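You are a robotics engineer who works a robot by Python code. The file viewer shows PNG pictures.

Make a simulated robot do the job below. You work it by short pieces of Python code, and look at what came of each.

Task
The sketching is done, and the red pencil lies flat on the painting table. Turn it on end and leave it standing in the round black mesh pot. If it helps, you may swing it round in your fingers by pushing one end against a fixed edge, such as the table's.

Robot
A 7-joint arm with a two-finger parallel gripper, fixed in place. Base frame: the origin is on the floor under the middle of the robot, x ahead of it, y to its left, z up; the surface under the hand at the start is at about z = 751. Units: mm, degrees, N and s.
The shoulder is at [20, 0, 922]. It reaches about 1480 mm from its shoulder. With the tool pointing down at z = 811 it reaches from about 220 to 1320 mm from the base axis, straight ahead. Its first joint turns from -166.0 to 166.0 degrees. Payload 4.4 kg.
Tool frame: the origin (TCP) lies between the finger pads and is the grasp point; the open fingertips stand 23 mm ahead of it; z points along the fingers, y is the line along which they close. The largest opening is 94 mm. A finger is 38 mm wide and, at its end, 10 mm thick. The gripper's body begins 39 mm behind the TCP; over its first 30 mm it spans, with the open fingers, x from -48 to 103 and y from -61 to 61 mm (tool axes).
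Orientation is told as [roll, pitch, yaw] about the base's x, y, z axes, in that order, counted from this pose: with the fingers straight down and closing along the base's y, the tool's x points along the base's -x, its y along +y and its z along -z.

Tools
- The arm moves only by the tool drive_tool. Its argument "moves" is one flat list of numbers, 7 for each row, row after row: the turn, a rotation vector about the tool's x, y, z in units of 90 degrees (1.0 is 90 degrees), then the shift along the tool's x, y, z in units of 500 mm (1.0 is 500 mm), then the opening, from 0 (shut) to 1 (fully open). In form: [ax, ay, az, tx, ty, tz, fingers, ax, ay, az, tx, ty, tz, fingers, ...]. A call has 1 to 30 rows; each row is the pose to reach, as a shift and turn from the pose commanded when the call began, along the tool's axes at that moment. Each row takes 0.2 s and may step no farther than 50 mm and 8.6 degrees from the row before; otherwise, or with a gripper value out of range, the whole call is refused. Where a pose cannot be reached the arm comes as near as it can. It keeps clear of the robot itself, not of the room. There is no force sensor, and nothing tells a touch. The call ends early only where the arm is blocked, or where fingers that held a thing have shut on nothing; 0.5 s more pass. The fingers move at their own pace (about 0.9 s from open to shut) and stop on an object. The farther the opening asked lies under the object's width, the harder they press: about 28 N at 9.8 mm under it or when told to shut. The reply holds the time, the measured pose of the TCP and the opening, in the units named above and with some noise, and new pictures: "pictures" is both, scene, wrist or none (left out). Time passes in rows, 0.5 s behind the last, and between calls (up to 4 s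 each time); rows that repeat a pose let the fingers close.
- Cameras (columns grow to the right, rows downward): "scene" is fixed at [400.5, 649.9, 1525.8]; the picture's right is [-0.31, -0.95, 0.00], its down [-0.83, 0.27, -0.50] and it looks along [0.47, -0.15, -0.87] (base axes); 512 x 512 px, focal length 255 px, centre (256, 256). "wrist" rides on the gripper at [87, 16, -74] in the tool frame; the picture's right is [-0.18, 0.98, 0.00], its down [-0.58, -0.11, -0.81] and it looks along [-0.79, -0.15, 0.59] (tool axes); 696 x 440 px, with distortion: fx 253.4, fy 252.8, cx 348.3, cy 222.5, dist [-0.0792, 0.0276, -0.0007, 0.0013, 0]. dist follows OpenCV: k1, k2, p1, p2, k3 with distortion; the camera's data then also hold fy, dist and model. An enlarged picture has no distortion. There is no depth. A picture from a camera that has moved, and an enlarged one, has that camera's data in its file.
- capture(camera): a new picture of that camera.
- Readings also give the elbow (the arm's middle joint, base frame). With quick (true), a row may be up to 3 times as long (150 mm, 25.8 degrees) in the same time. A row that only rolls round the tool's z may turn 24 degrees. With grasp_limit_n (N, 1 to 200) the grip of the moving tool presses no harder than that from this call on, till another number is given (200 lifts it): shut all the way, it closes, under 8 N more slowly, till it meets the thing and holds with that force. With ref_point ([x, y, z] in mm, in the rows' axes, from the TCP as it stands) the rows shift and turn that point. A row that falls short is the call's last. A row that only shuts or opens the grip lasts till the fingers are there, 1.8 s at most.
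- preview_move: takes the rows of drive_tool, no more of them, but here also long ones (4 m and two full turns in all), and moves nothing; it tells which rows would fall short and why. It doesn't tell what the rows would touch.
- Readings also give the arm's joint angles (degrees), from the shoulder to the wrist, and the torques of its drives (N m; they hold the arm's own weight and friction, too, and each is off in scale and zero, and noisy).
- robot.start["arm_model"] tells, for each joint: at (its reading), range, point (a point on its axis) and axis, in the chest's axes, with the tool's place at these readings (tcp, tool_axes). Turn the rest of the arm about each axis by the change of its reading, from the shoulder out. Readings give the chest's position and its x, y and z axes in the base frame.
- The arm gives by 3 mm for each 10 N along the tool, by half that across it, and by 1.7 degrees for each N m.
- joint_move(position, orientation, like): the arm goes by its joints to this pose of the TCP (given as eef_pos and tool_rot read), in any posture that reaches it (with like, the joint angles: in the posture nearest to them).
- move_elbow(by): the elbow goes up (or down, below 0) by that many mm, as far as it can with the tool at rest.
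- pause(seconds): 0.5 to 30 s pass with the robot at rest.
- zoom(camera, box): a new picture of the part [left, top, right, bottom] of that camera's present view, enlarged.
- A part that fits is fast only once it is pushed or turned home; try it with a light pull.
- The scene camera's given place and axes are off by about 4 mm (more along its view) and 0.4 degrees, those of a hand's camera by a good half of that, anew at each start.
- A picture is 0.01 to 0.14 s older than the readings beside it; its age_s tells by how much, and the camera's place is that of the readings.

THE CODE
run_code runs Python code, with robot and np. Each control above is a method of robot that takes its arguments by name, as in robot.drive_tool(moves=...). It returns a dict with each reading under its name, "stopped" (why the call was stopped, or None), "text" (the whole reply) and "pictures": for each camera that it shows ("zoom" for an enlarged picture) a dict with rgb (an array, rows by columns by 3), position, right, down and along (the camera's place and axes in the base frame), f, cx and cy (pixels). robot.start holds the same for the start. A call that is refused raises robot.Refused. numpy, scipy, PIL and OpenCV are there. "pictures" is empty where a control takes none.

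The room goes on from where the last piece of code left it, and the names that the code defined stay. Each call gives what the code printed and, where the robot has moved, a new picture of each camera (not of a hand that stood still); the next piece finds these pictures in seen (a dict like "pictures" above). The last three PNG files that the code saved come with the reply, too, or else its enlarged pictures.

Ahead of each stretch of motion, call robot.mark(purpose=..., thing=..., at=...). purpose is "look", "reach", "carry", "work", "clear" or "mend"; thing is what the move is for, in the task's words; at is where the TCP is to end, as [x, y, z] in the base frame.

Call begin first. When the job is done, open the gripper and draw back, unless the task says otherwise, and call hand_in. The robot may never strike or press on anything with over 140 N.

Request:
begin()

```text
The code runs in /workdir/runs/start0.
time: 0.0
eef_pos: [724.7, 181.6, 1101.0]
tool_rot: [0.1, 0.1, 0.1]
finger_gap: 93.9
joint angles: [-14.4, 3.2, 15.0, 103.7, 0.0, 58.2, 14.4]
joint torques: [2.0, -48.73, -39.41, -26.58, 0.54, -0.4, 0.61]
elbow: [184.2, 44.4, 1566.9]
chest position: [0.2, 0.7, 922.9]
chest axes: [[1.0, 0.0004, 0.0], [-0.0004, 1.0, 0.0], [0.0, 0.0, 1.0]]
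at 0 s; pictures: scene, wrist
```

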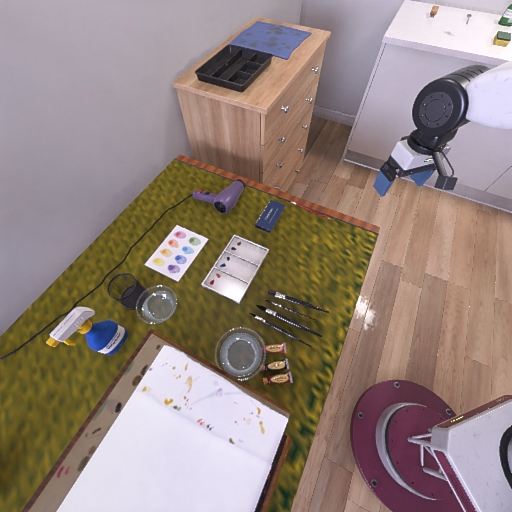

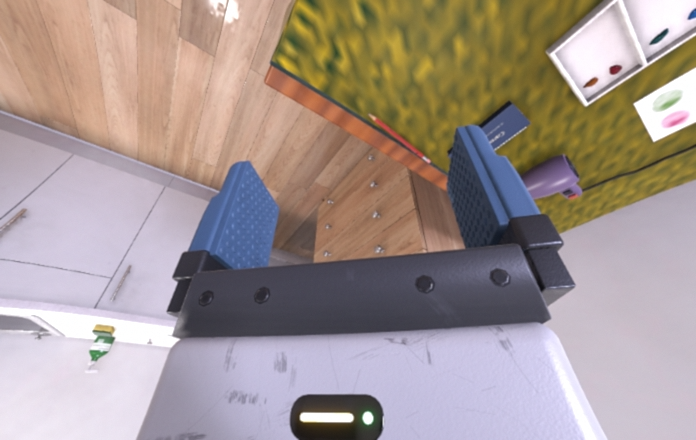

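```python
print(robot.start.keys())
print(robot.start['arm_model'])
for k,v in robot.start['pictures'].items():
    print(k,{a:b for a,b in v.items() if a!='rgb'})
from PIL import Image
def sv(p,n):
    Image.fromarray(p['rgb']).save(n)
z1=robot.zoom(camera='scene',box=[250,160,370,280])['pictures']['zoom']; sv(z1,'z1.png')
z2=robot.zoom(camera='scene',box=[90,250,190,350])['pictures']['zoom']; sv(z2,'z2.png')
z3=robot.zoom(camera='wrist',box=[330,70,470,210])['pictures']['zoom']; sv(z3,'z3.png')
for v in (z1,z2,z3): print(v['rgb'].shape,{a:b for a,b in v.items() if a!='rgb'})
```

```text
dict_keys(['stopped', 'text', 'time', 'eef_pos', 'tool_rot', 'finger_gap', 'joint angles', 'joint torques', 'elbow', 'chest position', 'chest axes', 'pictures', 'arm_model'])
{'at': [-14.44, 3.16, 15.01, 103.67, -0.01, 58.16, 14.42], 'range': [[-164.0, 164.0], [-84.0, 118.0], [-26.0, 95.0], [2.0, 147.0], [-164.0, 164.0], [-115.0, 115.0], [-172.0, 172.0]], 'point': [[20.0, 0.0, -221.9], [20.0, 0.0, 0.0], [38.0, 4.6, 337.5], [185.1, 42.5, 643.4], [374.4, 91.3, 579.6], [723.5, 181.2, 355.7], [723.5, 181.2, 285.7]], 'axis': [[0.0, 0.0, -1.0], [-0.2494, 0.9684, 0.0], [-0.2494, 0.9684, 0.0], [-0.2494, 0.9684, 0.0], [0.8227, 0.2119, -0.5276], [-0.2494, 0.9684, -0.0001], [0.0, -0.0001, -1.0]], 'slides': [False, False, False, False, False, False, False], 'tcp': [723.5, 181.1, 178.7], 'tool_axes': [[-1.0, -0.0003, 0.0], [-0.0003, 1.0, -0.0001], [0.0, -0.0001, -1.0]]}
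scene {'position': array([ 400.5,  649.9, 1525.8]), 'right': array([-0.3079, -0.9514,  0.    ]), 'down': array([-0.8255,  0.2671, -0.4973]), 'along': array([ 0.4731, -0.1531, -0.8676]), 'f': 255.3, 'cx': 256.0, 'cy': 256.0, 'age_s': 0.099}
wrist {'position': array([ 635.9,  196.8, 1174.4]), 'right': array([1.844e-01, 9.828e-01, 6.000e-04]), 'down': array([ 0.5823, -0.1097,  0.8055]), 'along': array([ 0.7918, -0.1481, -0.5925]), 'f': 253.4, 'cx': 348.3, 'cy': 222.5, 'fy': 252.8, 'dist': array([-0.0792,  0.0276, -0.0007,  0.0013,  0.    ]), 'model': 'radial', 'age_s': 0.119}
(512, 512, 3) {'position': array([ 400.5,  649.9, 1525.8]), 'right': array([-0.3079, -0.9514,  0.    ]), 'down': array([-0.8255,  0.2671, -0.4973]), 'along': array([ 0.4731, -0.1531, -0.8676]), 'f': 1089.4, 'cx': 25.6, 'cy': 409.6, 'age_s': 0.099}
(512, 512, 3) {'position': array([ 400.5,  649.9, 1525.8]), 'right': array([-0.3079, -0.9514,  0.    ]), 'down': array([-0.8255,  0.2671, -0.4973]), 'along': array([ 0.4731, -0.1531, -0.8676]), 'f': 1307.3, 'cx': 849.9, 'cy': 30.7, 'age_s': 0.099}
(441, 696, 3) {'position': array([ 635.9,  196.8, 1174.4]), 'right': array([1.844e-01, 9.828e-01, 6.000e-04]), 'down': array([ 0.5823, -0.1097,  0.8055]), 'along': array([ 0.7918, -0.1481, -0.5925]), 'f': 764.2, 'cx': 186.3, 'cy': 478.2, 'age_s': 0.119}
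at 0 s; pictures: z1.png, z2.png, z3.png
```

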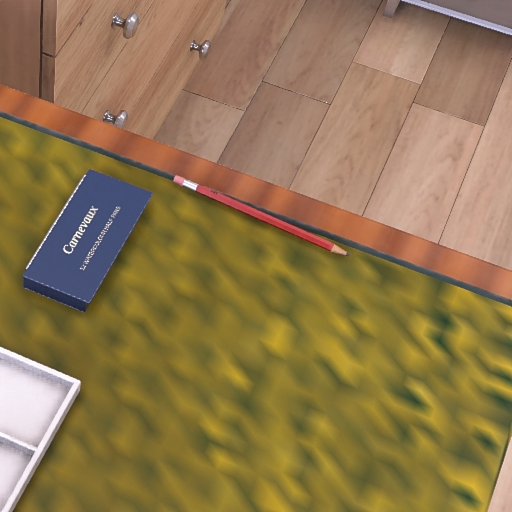

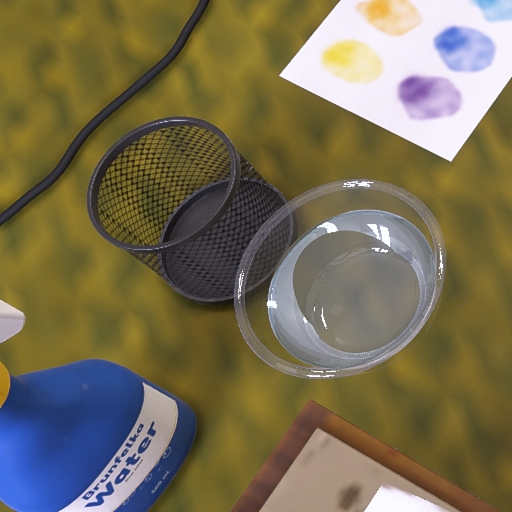

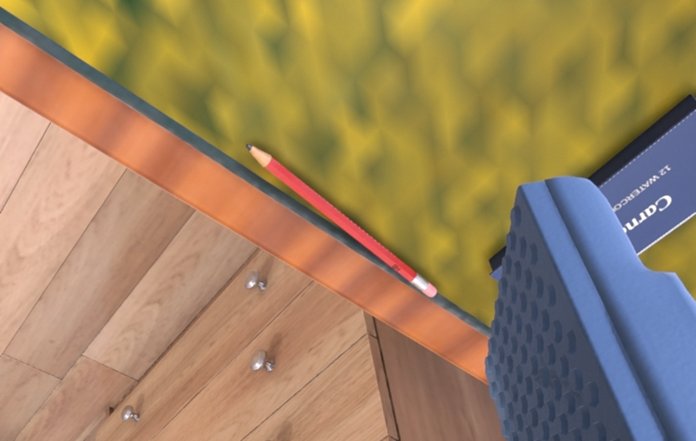

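```python
import cv2
def ray(p,u,v):
    if 'dist' in p and p.get('dist') is not None:
        K=np.array([[p['f'],0,p['cx']],[0,p.get('fy',p['f']),p['cy']],[0,0,1]])
        x,y=cv2.undistortPointsIter(np.array([[[u,v]]],float),K,np.array(p['dist']),None,None,(3,100,1e-9))[0,0]
    else:
        x=(u-p['cx'])/p['f'];y=(v-p['cy'])/p['f']
    d=p['right']*x+p['down']*y+p['along']
    return np.array(p['position']),d/np.linalg.norm(d)
def onz(p,u,v,z):
    o,d=ray(p,u,v);return o+d*(z-o[2])/d[2]
def tri(*rs):
    A=np.zeros((3,3));b=np.zeros(3)
    for o,d in rs:
        M=np.eye(3)-np.outer(d,d);A+=M;b+=M@o
    x=np.linalg.solve(A,b)
    return x,[np.linalg.norm(np.cross(x-o,d)) for o,d in rs]
def proj(p,X):
    X=np.atleast_2d(X)-p['position']
    c=np.stack([X@p['right'],X@p['down'],X@p['along']],1)
    K=np.array([[p['f'],0,p['cx']],[0,p.get('fy',p['f']),p['cy']],[0,0,1]])
    return cv2.projectPoints(c,np.zeros(3),np.zeros(3),K,np.array(p.get('dist',np.zeros(5)),float))[0][:,0]
np.set_printoptions(precision=1,suppress=True)
print('tip',tri(ray(z1,348,254),ray(z3,247,145)))
print('eraser',tri(ray(z1,175,178.5),ray(z3,436,294)))
print(onz(z1,348,254,755),onz(z1,175,178.5,755))
print(onz(z3,247,145,755),onz(z3,436,294,755))
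S=robot.start['pictures']['scene'];W=robot.start['pictures']['wrist']
print('corner',tri(ray(S,379.5,228),ray(W,265,82)))
for uv in [(379,228),(378,233),(180,155),(288,511),(340,350)]: print(uv,onz(S,*uv,751))
for uv in [(0,85),(0,113),(0,118),(511,272),(511,299),(511,305)]: print(uv,onz(z1,*uv,751))
print('pot bottom',onz(z2,228,240,751))
for z in (830,840,850,860): print(z,onz(z2,164,184,z))
a=robot.zoom(camera='scene',box=[280,180,345,245])['pictures']['zoom']; sv(a,'z1.png')
b=robot.zoom(camera='scene',box=[0,130,300,430])['pictures']['zoom']; sv(b,'z2.png')
c=robot.zoom(camera='scene',box=[340,40,512,212])['pictures']['zoom']; sv(c,'z3.png')
```

```text
tip (array([888.9, 186.8, 745. ]), [np.float64(1.3520689819973843), np.float64(1.352068981997425)])
eraser (array([1017.2,  304. ,  751.7]), [np.float64(0.9141520333441725), np.float64(0.9141520333440564)])
[884.2 192.4 755. ] [1013.4  305.8  755. ]
[881.5 186.9 755. ] [1015.4  303.2  755. ]
corner (array([804.7,  20.5, 729.8]), [np.float64(1.7605871693505961), np.float64(1.7605871693503554)])
(379, 228) [796.3  39.3 751. ]
(378, 233) [777.5  54.9 751. ]
(180, 155) [1429.9  678.1  751. ]
(288, 511) [179.  646.7 751. ]
(340, 350) [450.5 378.7 751. ]
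(0, 85) [1182.7  423.4  751. ]
(0, 113) [1146.6  434.6  751. ]
(0, 118) [1140.3  436.6  751. ]
(511, 272) [824.3  61.9 751. ]
(511, 299) [798.5  77.1 751. ]
(511, 305) [792.9  80.4 751. ]
pot bottom [799.2 929.9 751. ]
830 [804.7 933.5 830. ]
840 [798.9 929.4 840. ]
850 [793.1 925.3 850. ]
860 [787.2 921.3 860. ]
at 0 s; pictures: z1.png, z2.png, z3.png
```

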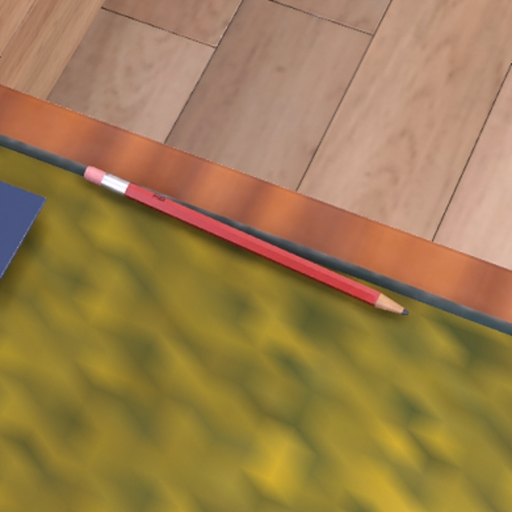

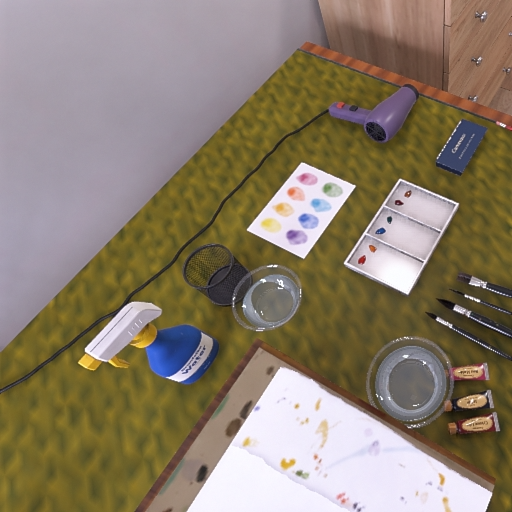

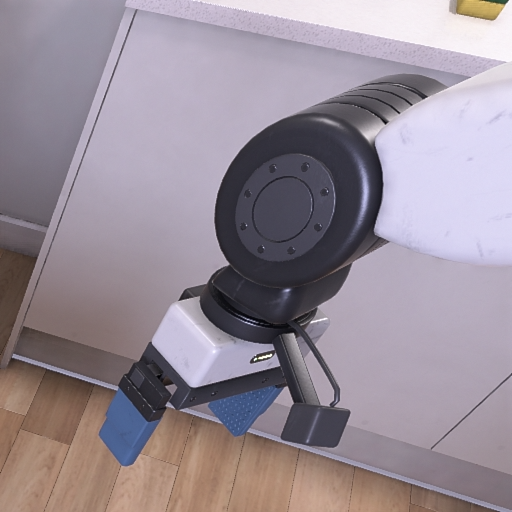

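```python
za=a
e1=robot.zoom(camera='scene',box=[335,190,420,275])['pictures']['zoom']; sv(e1,'z1.png')
e2=robot.zoom(camera='wrist',box=[230,30,346,110])['pictures']['zoom']; sv(e2,'z2.png')
e3=robot.zoom(camera='scene',box=[100,255,185,340])['pictures']['zoom']
Image.fromarray(e3['rgb']).resize((1024,1024),Image.LANCZOS).save('z3.png')
```

```text
at 0 s; pictures: z1.png, z2.png, z3.png
```

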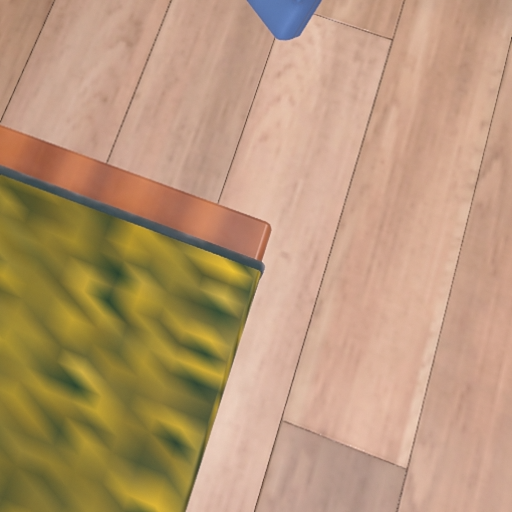

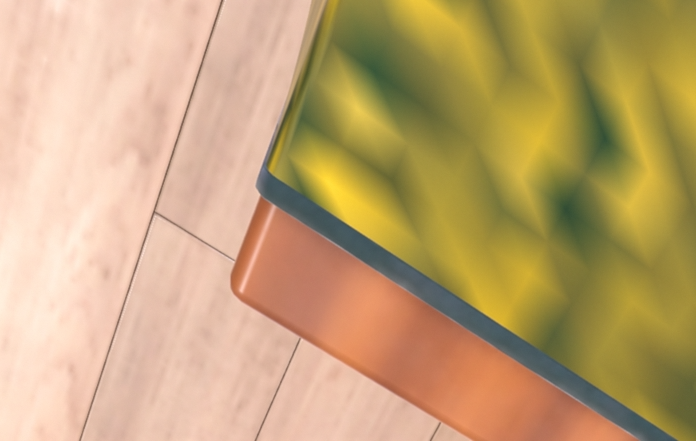

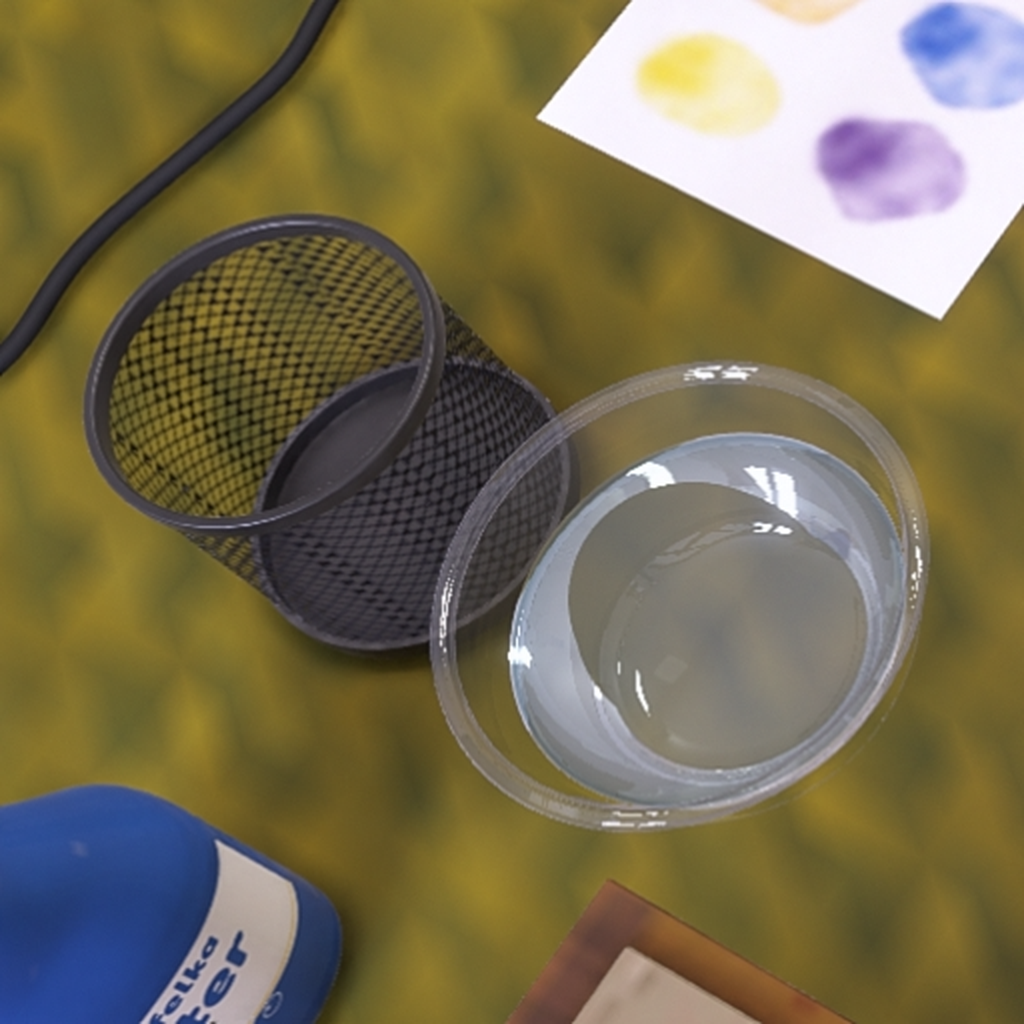

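```python
from scipy.optimize import least_squares
from scipy.spatial.transform import Rotation as Ro, Slerp
print('wood corner',tri(ray(e1,267,226),ray(e2,238,292)))
print('cloth corner',tri(ray(e1,260,270),ray(e2,270,173)))
def circ(P):
    P=np.array(P)[:,:2]
    r=least_squares(lambda q:np.linalg.norm(P-q[:2],axis=1)-q[2],[*P.mean(0),40]);return r.x,np.abs(r.fun).max()
rim=[(85,410),(110,325),(180,254),(300,213),(385,236),(444,330),(100,470),(150,515),(220,531),(320,505),(400,440)]
bot=[(255,530),(270,600),(320,641),(380,651),(579,475),(540,395)]
gl=[(430,640),(470,505),(560,410),(720,360),(860,405),(930,540),(890,690),(780,790),(630,830),(490,780)]
for z in (835,845,855): print('rim',z,circ([onz(e3,u/2,v/2,z) for u,v in rim]))
for z in (753,757): print('bot',z,circ([onz(e3,u/2,v/2,z) for u,v in bot]))
for z in (810,830,850): print('glass',z,circ([onz(e3,u/2,v/2,z) for u,v in gl]))
print('glass bottom',onz(e3,745/2,650/2,756))
print('spray base',onz(S,112,338,751),'top at 950',onz(S,70,322,950))
am=robot.start['arm_model'];CH=np.array(robot.start['chest position'])
def fk(q,pts=False):
    R=np.eye(3);t=np.zeros(3);P=[]
    for i in range(7):
        p=np.array(am['point'][i]);ax=np.array(am['axis'][i])
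        P.append(R@p+t+CH)
        Ri=Ro.from_rotvec(ax/np.linalg.norm(ax)*np.radians(q[i]-am['at'][i])).as_matrix()
        t=R@(p-Ri@p)+t;R=R@Ri
    out=(R@np.array(am['tcp'])+t+CH,R@np.array(am['tool_axes']).T)
    return out+(np.array(P),) if pts else out
lo,hi=np.array(am['range']).T
def ik(p,R,q0):
    q0=np.array(q0,float)
    def f(q):
        a,B=fk(q);return np.r_[a-p,Ro.from_matrix(B@R.T).as_rotvec()*500,(q-q0)*0.01]
    r=least_squares(f,np.clip(q0,lo+.01,hi-.01),bounds=(lo,hi));return r.x,np.linalg.norm(r.fun[:6])
def ori(psi,p):
    psi,p=np.radians([psi,p])
    z=np.array([np.cos(p)*np.cos(psi),np.cos(p)*np.sin(psi),-np.sin(p)])
    x=np.array([np.sin(p)*np.cos(psi),np.sin(p)*np.sin(psi),np.cos(p)])
    return np.stack([x,np.cross(z,x),z],1)
q=robot.start['joint angles']
qg,e=ik(np.array([916,216,775]),ori(221.7,90),q);print(qg,e)
for psi in (110,125,140):
    q=qg
    for s in np.linspace(0,1,8):
        q,e=ik(np.array([916,216,900])*(1-s)+s*np.array([780,950,990]),ori(221.7*(1-s)+s*psi,90*(1-s)+s*20),q)
    print(psi,q,e)
    q,e=ik(np.array([775,955,880]),ori(psi,25),q);print(psi,q,e,fk(q,True)[2][[3,5]])
```

```text
wood corner (array([805.7,  21.4, 731.7]), [np.float64(1.9860183304095185), np.float64(1.986018330409692)])
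cloth corner (array([772.3,  50.7, 741.2]), [np.float64(2.5877065492863447), np.float64(2.5877065492862634)])
rim 835 (array([803.3, 931.7,  41.8]), np.float64(0.8061960147200296))
rim 845 (array([797.4, 927.6,  41.2]), np.float64(0.7945255451485735))
rim 855 (array([791.6, 923.5,  40.6]), np.float64(0.7828550757608141))
bot 753 (array([798.7, 929.1,  41.2]), np.float64(1.0535312135703947))
bot 757 (array([796.7, 927.6,  41. ]), np.float64(1.0480781530551724))
glass 810 (array([727.7, 849. ,  59.6]), np.float64(0.8331677596673543))
glass 830 (array([718.5, 843.5,  57.9]), np.float64(0.8098884144670464))
glass 850 (array([709.4, 837.9,  56.2]), np.float64(0.7866090694416741))
glass bottom [729.9 850.7 756. ]
spray base [ 688.3 1003.9  751. ] top at 950 [ 680.3 1002.   950. ]
[-13.5  31.1  20.4  86.8  -0.   41.8 -28.2] 0.0009398953585909193
110 [-44.2  48.7   7.3  61.3  81.6  60.1  69.2] 0.0003340401460272446
110 [-44.8  52.4   9.   61.   79.5  56.8  66.3] 5.782878128084551e-05 [[ 437.5  414.7 1248.2]
 [ 829.9  804.3  954.8]]
125 [-43.5  54.3   4.3  55.   74.5  74.7  70.1] 0.0002291856482357627
125 [-44.2  57.5   6.1  55.   71.4  70.8  66.6] 7.066715234050744e-05 [[ 457.5  425.5 1210.9]
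 [ 867.1  823.6  954.8]]
140 [-43.5  60.9   1.   46.8  69.   89.5  70.3] 0.00033283840249073807
140 [-44.1  63.6   3.   47.3  64.8  85.   65.9] 0.00010947980408060779 [[ 474.1  440.9 1162.8]
 [ 897.9  851.9  954.8]]
at 0 s; pictures: none, as the robot has not moved
```

```python
R0=np.diag([-1.,1,-1])
def Rof(r): return Ro.from_euler('xyz',r['tool_rot'],degrees=True).as_matrix()@R0
cmd={'p':np.array([724.2,181.7,1101.2]),'R':R0.copy(),'g':1.0}
log=[]
def rows_of(poses):
    out=[]
    for p,R,g in poses:
        out+=list(Ro.from_matrix(cmd['R'].T@R).as_rotvec()/(np.pi/2))+list(cmd['R'].T@(p-cmd['p'])/500)+[float(np.clip(g,0,1))]
    return [float(x) for x in out]
def run(poses,**kw):
    r=robot.drive_tool(moves=rows_of(poses),**kw)
    if r['stopped'] is None: cmd.update(p=poses[-1][0].copy(),R=poses[-1][1].copy(),g=poses[-1][2])
    print('stopped',r['stopped'],'| pos',r['eef_pos'],'rot',r['tool_rot'],'gap',r['finger_gap'],'| cmd',cmd['p'],'\n q',r['joint angles'],'tau',r['joint torques'])
    log.append(r);return r
def ease(n):
    t=np.arange(1,n+1)/n;return (1-np.cos(np.pi*t))/2
def line(p,R=None,g=None,n=8):
    p=np.array(p,float);R=cmd['R'] if R is None else R;g=cmd['g'] if g is None else g
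    sl=Slerp([0,1],Ro.from_matrix([cmd['R'],R]))
    return [(cmd['p']+(p-cmd['p'])*s,sl(s).as_matrix(),cmd['g']+(g-cmd['g'])*s) for s in ease(n)]
w0=robot.zoom(camera='wrist',box=[345,100,461,174])['pictures']['zoom']; sv(w0,'z1.png')
robot.mark(purpose='reach',thing='red pencil',at=[919,217,775])
r=run(line([919,217,850],ori(221.7,90),0.45,n=12))
wp=robot.capture(camera='wrist')['pictures']['wrist']
print(proj(wp,[[886,187,753],[1016,304,753]]))
```

```text
stopped None | pos [918.1, 215.9, 849.4] rot [0.1, 0.1, 41.9] gap 43.2 | cmd [919. 217. 850.] 
 q [-13.5, 27.4, 19.5, 86.2, 0.1, 47.1, -28.4] tau [2.11, -78.16, -48.27, -22.95, 0.49, -0.43, 0.57]
[[334.8  28.5]
 [371.1 214.4]]
at 3 s; pictures: scene, wrist, z1.png
```

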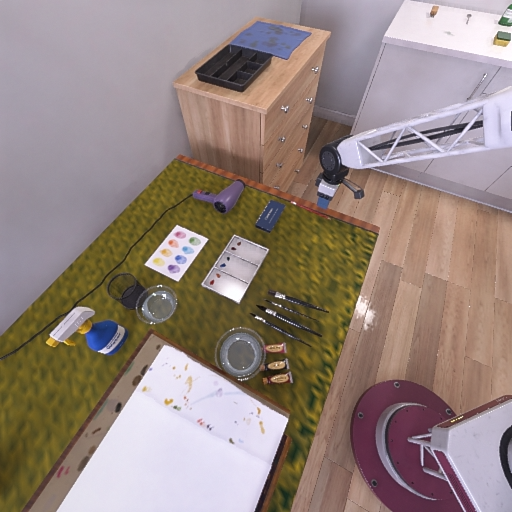

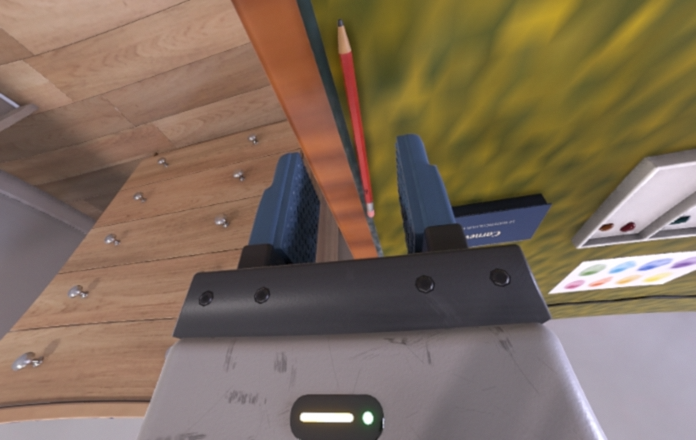

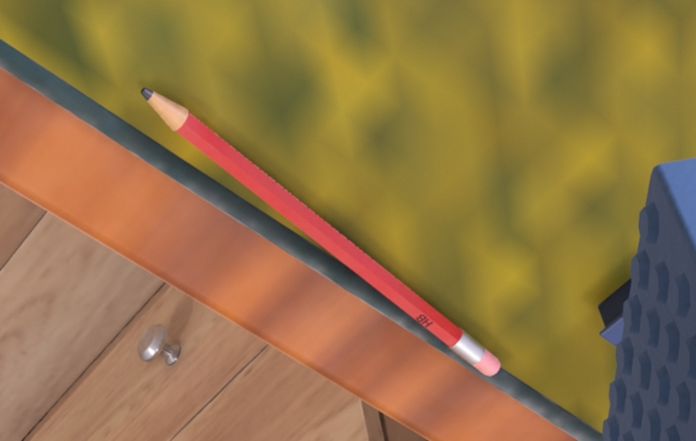

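```python
w1a=robot.zoom(camera='wrist',box=[290,5,406,79])['pictures']['zoom']; sv(w1a,'z1.png')
w1b=robot.zoom(camera='wrist',box=[310,160,426,234])['pictures']['zoom']; sv(w1b,'z2.png')
s1=robot.zoom(camera='scene',box=[280,160,365,245])['pictures']['zoom']; sv(s1,'z3.png')
for v in (w0,w1a,w1b): print(v['rgb'].shape,{a:np.round(b,4).tolist() for a,b in v.items() if a!='rgb'})
```

```text
(441, 696, 3) {'position': [635.9, 196.8, 1174.4], 'right': [0.1844, 0.9828, 0.0006], 'down': [0.5823, -0.1097, 0.8055], 'along': [0.7918, -0.1481, -0.5925], 'f': 1439.7, 'cx': 28.6, 'cy': 717.5, 'age_s': 0.119}
(441, 696, 3) {'position': [842.7, 169.5, 924.6], 'right': [-0.5182, 0.8553, 0.0019], 'down': [0.5081, 0.3061, 0.8051], 'along': [0.688, 0.4181, -0.5932], 'f': 1368.5, 'cx': 351.6, 'cy': 1235.1, 'age_s': 0.114}
(441, 696, 3) {'position': [842.7, 169.5, 924.6], 'right': [-0.5182, 0.8553, 0.0019], 'down': [0.5081, 0.3061, 0.8051], 'along': [0.688, 0.4181, -0.5932], 'f': 1489.0, 'cx': 230.6, 'cy': 372.0, 'age_s': 0.114}
at 3 s; pictures: z1.png, z2.png, z3.png
```

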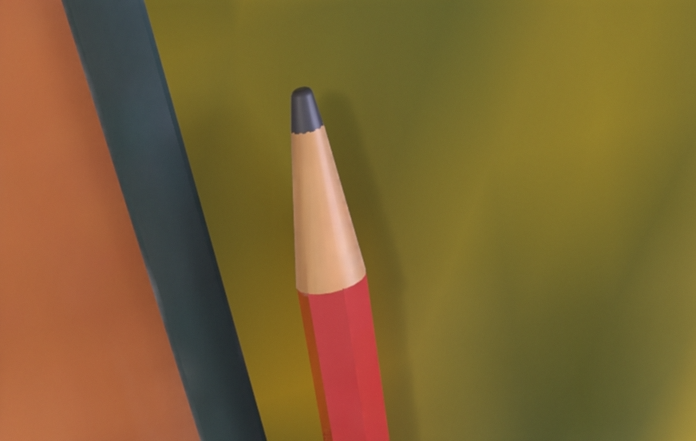

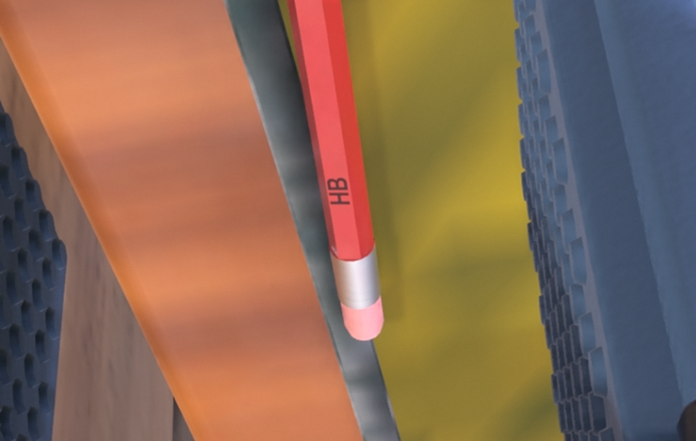

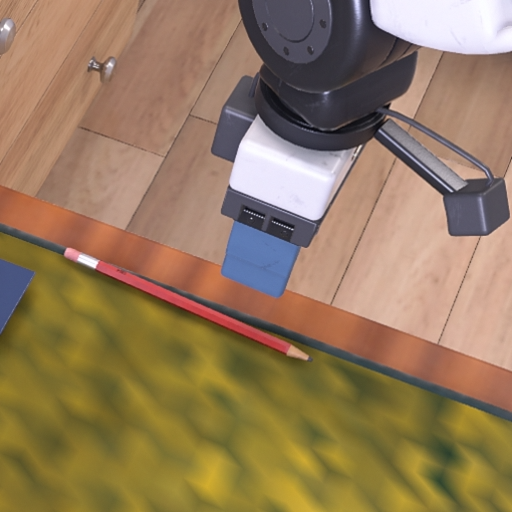

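```python
T=[ray(w0,142.5,89.5),ray(w1a,302,87),ray(za,409,313)]
E=[ray(w0,496,370),ray(w1b,364.5,327),ray(za,87,172)]
for n,X in (('tip',T),('eraser',E)):
    print(n,'ww',tri(X[0],X[1]),'\n  ws',tri(X[1],X[2]),'\n  all',tri(*X))
print('HB',tri(ray(w0,424.5,321),ray(w1b,339,191.5)))
print('cone base top',tri(ray(w0,183,119),ray(w1a,332,292)))
for z in (748,751,754.5):
    t=onz(w1a,302,87,z);e=onz(w1b,364.5,327,z);print(z,t,e,np.linalg.norm(e-t),np.degrees(np.arctan2(*(e-t)[[1,0]])), 'w',np.linalg.norm(onz(w1a,296,289,z)-onz(w1a,367,275,z)))
R=Rof(r);p=np.array(r['eef_pos'])
pts=np.array([[sx*19,21.6+10,23] for sx in (-1,1)])
print(proj(s1,p+pts@R.T))
pts=np.array([[sx*19,sy*21.6,23] for sx in (-1,1) for sy in (-1,1)])
wf=robot.zoom(camera='wrist',box=[240,110,470,255])['pictures']['zoom']
im=wf['rgb'].copy()
for u,v in proj(wf,p+pts@R.T): cv2.circle(im,(int(round(u)),int(round(v))),3,(255,255,0),1)
Image.fromarray(im).resize((1392,882),Image.LANCZOS).save('z1.png')
```

```text
tip ww (array([879.6, 186.7, 757.9]), [np.float64(0.13506705206999994), np.float64(0.13506705206991812)]) 
  ws (array([883.1, 188.5, 751.1]), [np.float64(2.261940299263753), np.float64(2.261940299263889)]) 
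  all (array([883.4, 187.8, 750.8]), [np.float64(1.1292831239342083), np.float64(2.280541245493717), np.float64(2.4099159479907533)])
eraser ww (array([1013.1,  301.6,  756.8]), [np.float64(0.18383698945836152), np.float64(0.18383698945832677)]) 
  ws (array([1016. ,  304.4,  752.8]), [np.float64(0.6813543897996849), np.float64(0.6813543897998253)]) 
  all (array([1016.4,  303.8,  752.7]), [np.float64(1.2897321237788435), np.float64(0.8184766862237286), np.float64(1.1160176497421297)])
HB (array([981.5, 274. , 761.8]), [np.float64(0.048232249723694415), np.float64(0.04823224972395175)])
cone base top (array([893.7, 198.2, 754.7]), [np.float64(0.12677023968727252), np.float64(0.1267702396874456)])
748 [881.7 187.6 748. ] [1021.8  308.5  748. ] 184.95312458019927 40.786213225963515 w 8.070262358472904
751 [881.1 187.3 751. ] [1018.7  306.1  751. ] 181.81122552164547 40.7862132259635 w 7.933168433923582
754.5 [880.3 187.  754.5] [1015.2  303.3  754.5] 178.14567661999942 40.786213225963515 w 7.773225521949216
[[229.6 273.9]
 [289.8 299. ]]
at 3 s; pictures: z1.png
```

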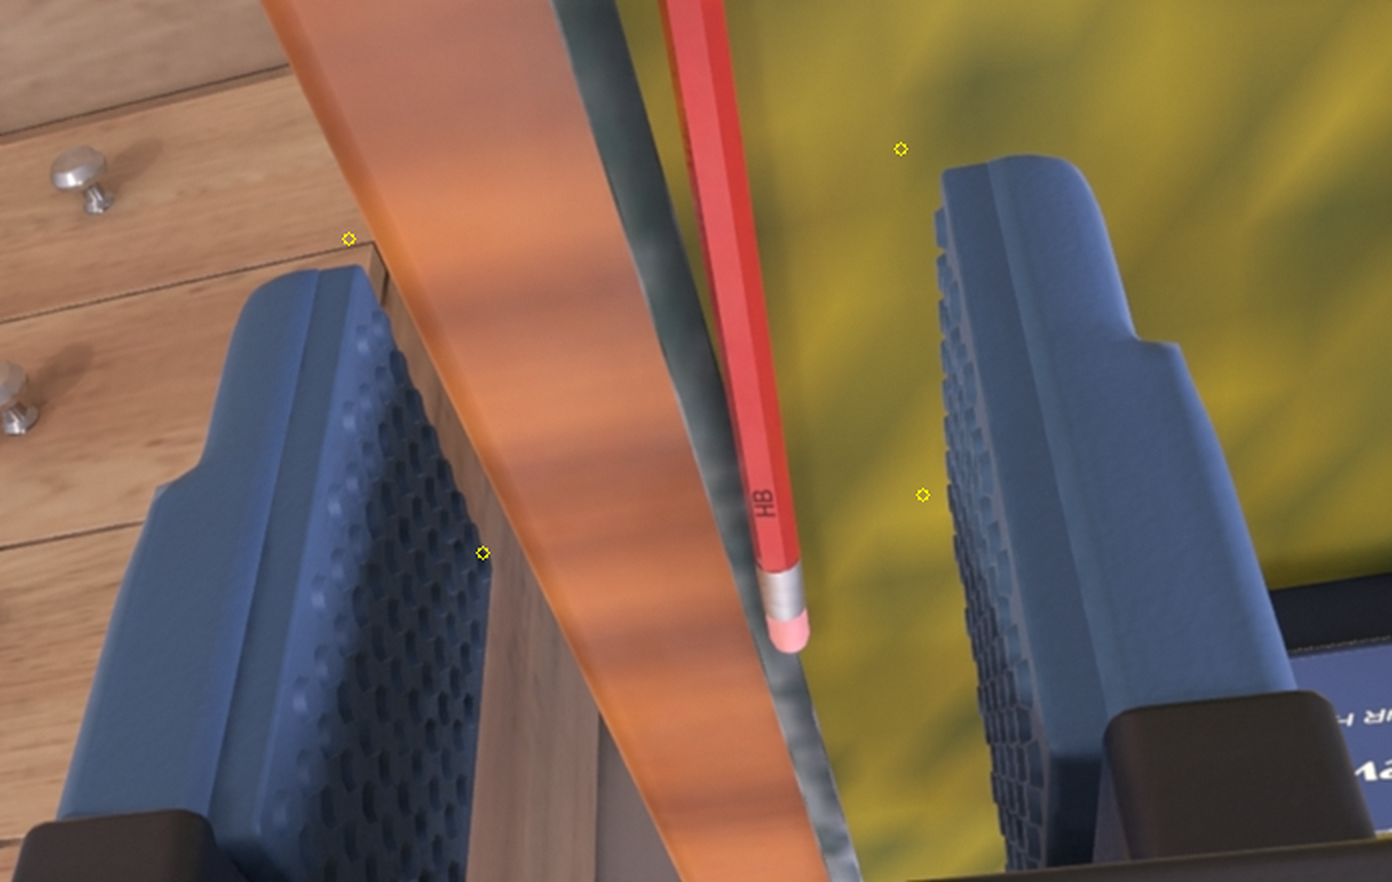

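```python
robot.mark(purpose='reach',thing='red pencil',at=[914.5,214.2,775.4])
r=run(line([914.5,214.2,775.4],ori(220.7,90),0.32,n=7))
wg=robot.zoom(camera='wrist',box=[200,50,500,290])['pictures']['zoom']; sv(wg,'z1.png')
s2=robot.zoom(camera='scene',box=[275,165,360,250])['pictures']['zoom']; sv(s2,'z2.png')
```

```text
stopped None | pos [913.8, 213.7, 774.2] rot [-0.2, 0.0, 40.8] gap 29.3 | cmd [914.5 214.2 775.4] 
 q [-13.5, 30.0, 21.9, 86.2, -0.3, 41.7, -27.2] tau [1.88, -79.96, -48.16, -21.15, 0.53, -0.36, 0.59]
at 5 s; pictures: scene, wrist, z1.png, z2.png
```

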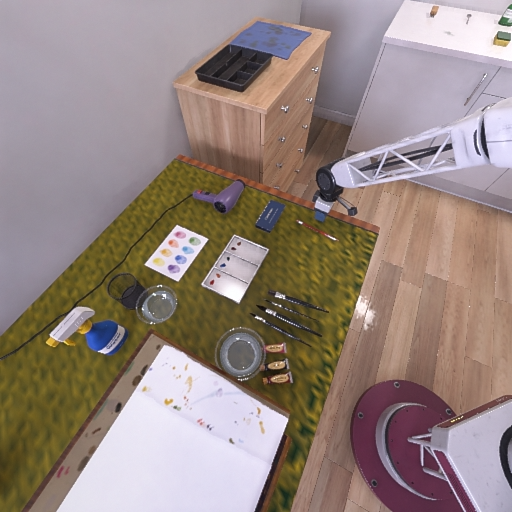

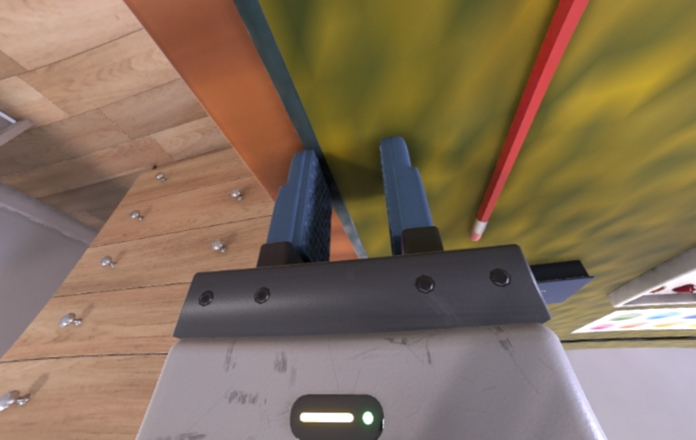

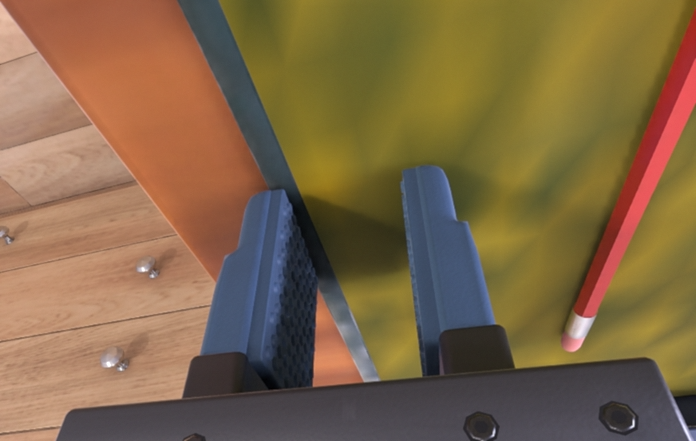

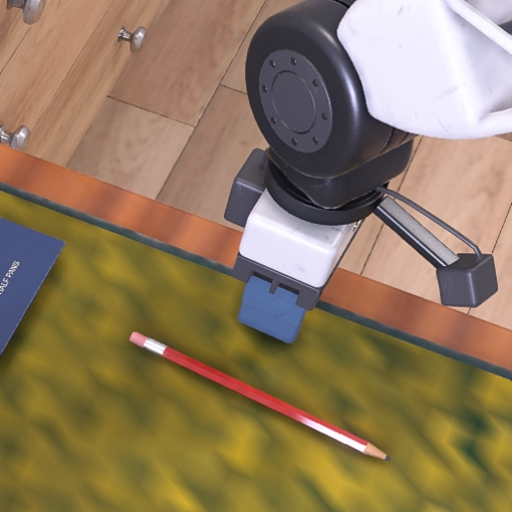

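```python
s3=robot.zoom(camera='scene',box=[275,185,360,270])['pictures']['zoom']; sv(s3,'z1.png')
w3=robot.zoom(camera='wrist',box=[400,0,640,260])['pictures']['zoom']
Image.fromarray(w3['rgb']).resize((1392,882),Image.LANCZOS).save('z2.png')
old_t=onz(za,409,313,755);old_e=onz(za,85.5,171.5,755)
new_t=onz(s2,391,459,755);new_e=onz(s2,131.5,337,755)
print(old_t,old_e,new_t,new_e)
for t,e in ((old_t,old_e),(new_t,new_e)): print(np.linalg.norm(e-t),np.degrees(np.arctan2(*(e-t)[[1,0]])))
W=seen['wrist']
a_,b_=onz(W,573,2,755.5),onz(W,476,238,755.5);print(a_,b_,np.degrees(np.arctan2(*(b_-a_)[[1,0]])))
print(r['text'])
```

```text
[882.9 191.6 755. ] [1013.9  306.3  755. ] [786.2 207.7 755. ] [918.5 320.2 755. ]
174.14648648940013 41.216324116774935
173.67146618587194 40.3912721737218
[819.7 234.7 755.5] [918.7 319.4 755.5] 40.56995790846247
time: 5.0
eef_pos: [913.8, 213.7, 774.2]
tool_rot: [-0.2, 0.0, 40.8]
finger_gap: 29.3
joint angles: [-13.5, 30.0, 21.9, 86.2, -0.3, 41.7, -27.2]
joint torques: [1.88, -79.96, -48.16, -21.15, 0.53, -0.36, 0.59]
elbow: [475.3, 110.3, 1384.3]
joints allow a turn about the tool's z of: [200.0, -140.0]
chest position: [0.2, 0.7, 922.9]
chest axes: [[1.0, 0.0, 0.0], [0.0, 1.0, 0.0], [0.0, 0.0, 1.0]]
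at 5 s; pictures: z1.png, z2.png
```

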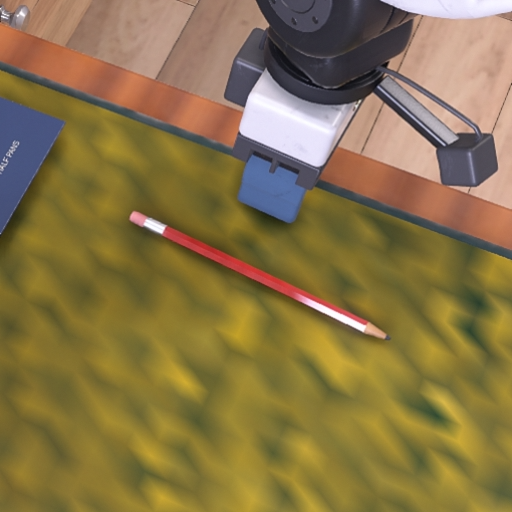

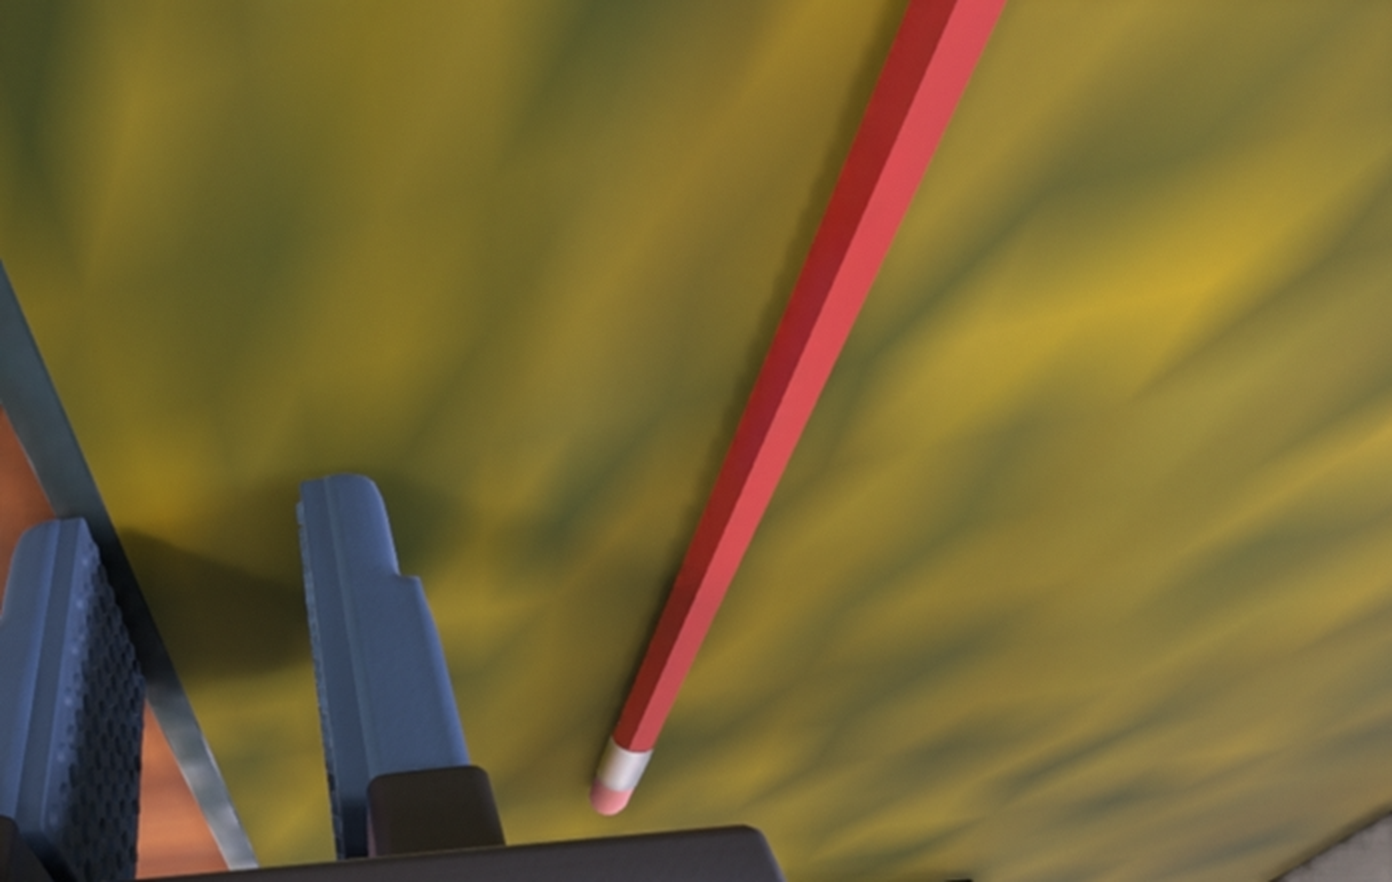

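```python
from scipy.interpolate import BSpline
def curve(ctrl,k=2,N=400):
    ctrl=np.array(ctrl,float);n=len(ctrl)
    kn=np.r_[np.zeros(k),np.linspace(0,1,n-k+1),np.ones(k)]
    P=BSpline(kn,ctrl,k)(np.linspace(0,1,N))
    L=np.r_[0,np.cumsum(np.linalg.norm(np.diff(P[:,:3],axis=0),axis=1))]
    return lambda s:np.array([np.interp(s*L[-1],L,P[:,i]) for i in range(P.shape[1])])
G=np.array([819.7,231.6,775.4])
c=curve([cmd['p'],cmd['p']+[0,0,32],G+[0,0,36],G])
sl=Slerp([0,1],Ro.from_matrix([cmd['R'],ori(220.3,90)]))
robot.mark(purpose='mend',thing='red pencil',at=G.tolist())
r=run([(c(s),sl(s).as_matrix(),0.32) for s in ease(10)])
w4=robot.zoom(camera='wrist',box=[200,50,500,290])['pictures']['zoom']
Image.fromarray(w4['rgb']).resize((1392,882),Image.LANCZOS).save('z1.png')
s4=robot.zoom(camera='scene',box=[275,185,360,270])['pictures']['zoom']; sv(s4,'z2.png')
```

```text
stopped None | pos [818.3, 232.0, 774.4] rot [0.1, 0.1, 40.3] gap 29.3 | cmd [819.7 231.6 775.4] 
 q [-16.1, 23.1, 25.2, 94.8, 0.1, 37.1, -24.3] tau [2.19, -71.15, -45.86, -19.52, 0.47, -0.38, 0.64]
at 7 s; pictures: scene, wrist, z1.png, z2.png
```

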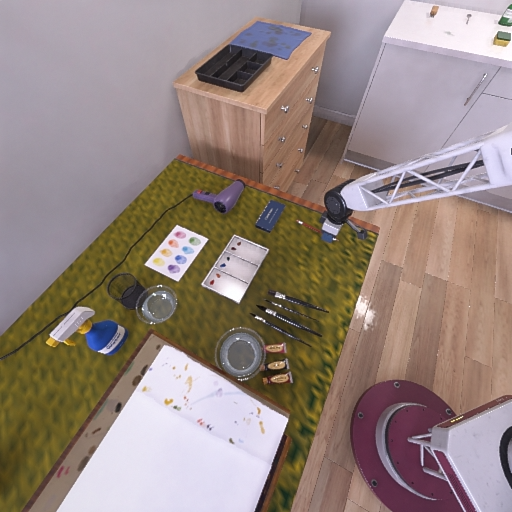

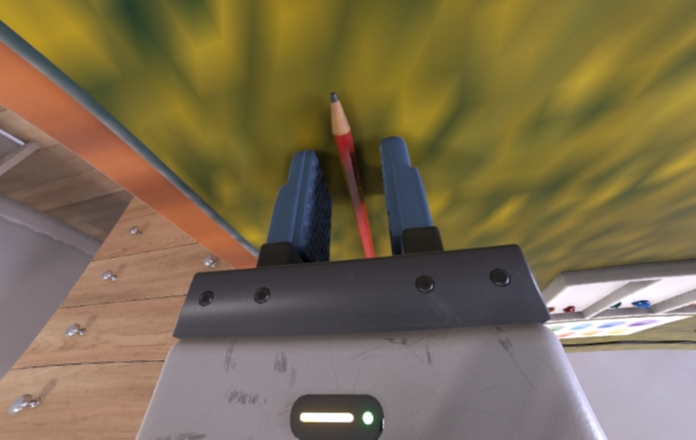

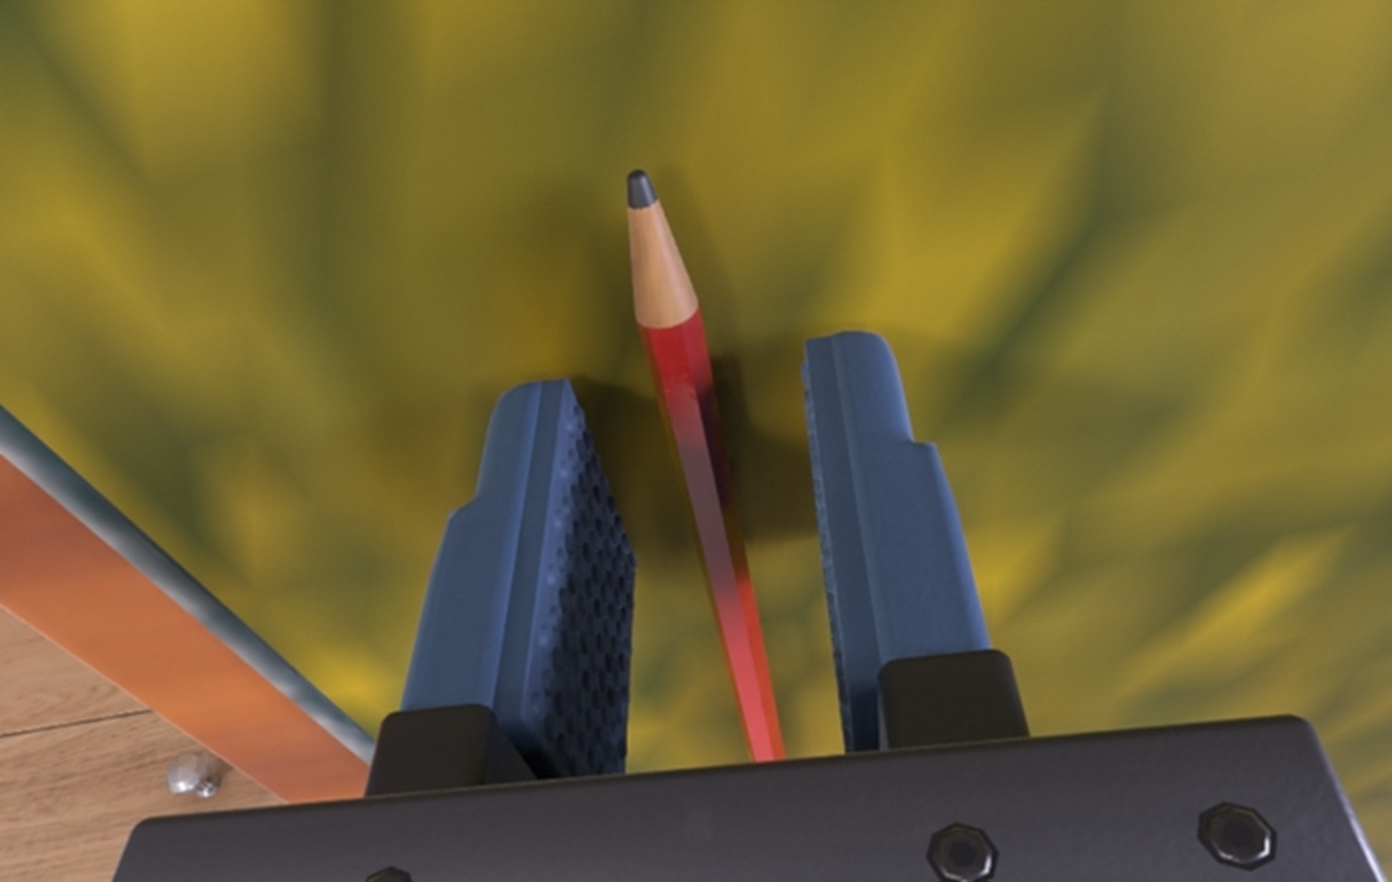

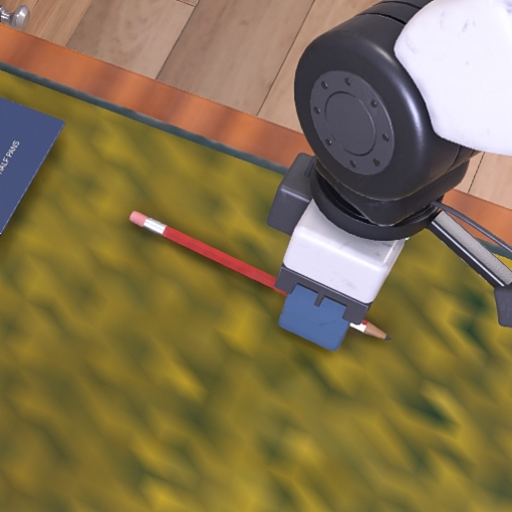

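```python
def plane(p,a,b):
    o,d1=ray(p,*a);_,d2=ray(p,*b);n=np.cross(d1,d2);return o,n/np.linalg.norm(n)
o,n=plane(w3,(958/2,0),(632/2,745/2))
for uv in [(638/2,170/2),(668/2,318/2),(768/2,758/2)]:
    o2,d=ray(w4,*uv);X=o2+d*((o-o2)@n)/(d@n);print(X,Rof(r).T@(X-r['eef_pos']))
# fingertip corners: level at which their distance equals the gap
for z in (750,752,754,756):
    A=onz(w4,569/2,378/2,z);B=onz(w4,806/2,339/2,z)
    A1=onz(wf,362/2,265/2,z+75);B1=onz(wf,943/2,170/2,z+75)
    W0=robot.start['pictures']['wrist']
    A0=onz(W0,249,160.5,z+326.6);B0=onz(W0,456.5,128,z+326.6)
    print(z,np.linalg.norm(A-B)-29.3,np.linalg.norm(A1-B1)-43.2,np.linalg.norm(A0-B0)-93.9,Rof(r).T@((A+B)/2-r['eef_pos']))
```

```text
[782.6 204.  755.2] [45.3  1.7 19.2]
[796.1 214.9 755.7] [28.   1.3 18.7]
[880.3 285.4 755.8] [-81.8   0.5  18.5]
750 2.5849549078067042 3.6438918847006647 4.331991224009229 [17.9  1.4 24.4]
752 1.9414643950356378 2.7032514854094387 2.323157047649147 [19.3  1.7 22.4]
754 1.2979738822645928 1.7626110861182838 0.31432287128903624 [20.7  1.9 20.4]
756 0.6544833694935441 0.8219706868271146 -1.6945113050710603 [22.2  2.2 18.4]
at 7 s; pictures: none, as the robot has not moved
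```

```python
robot.mark(purpose='reach',thing='red pencil',at=cmd['p'].tolist())
r=run([(cmd['p'],cmd['R'],0.0)],grasp_limit_n=20)
w5=robot.zoom(camera='wrist',box=[200,50,500,290])['pictures']['zoom']
Image.fromarray(w5['rgb']).resize((1392,882),Image.LANCZOS).save('z1.png')
s5=robot.zoom(camera='scene',box=[275,185,360,270])['pictures']['zoom']; sv(s5,'z2.png')
```

```text
stopped None | pos [818.3, 231.9, 774.4] rot [0.1, 0.1, 40.3] gap 6.5 | cmd [819.7 231.6 775.4] 
 q [-16.1, 23.1, 25.2, 94.8, 0.1, 37.1, -24.3] tau [2.3, -70.47, -45.62, -19.7, 0.49, -0.29, 0.62]
at 9 s; pictures: scene, wrist, z1.png, z2.png
```

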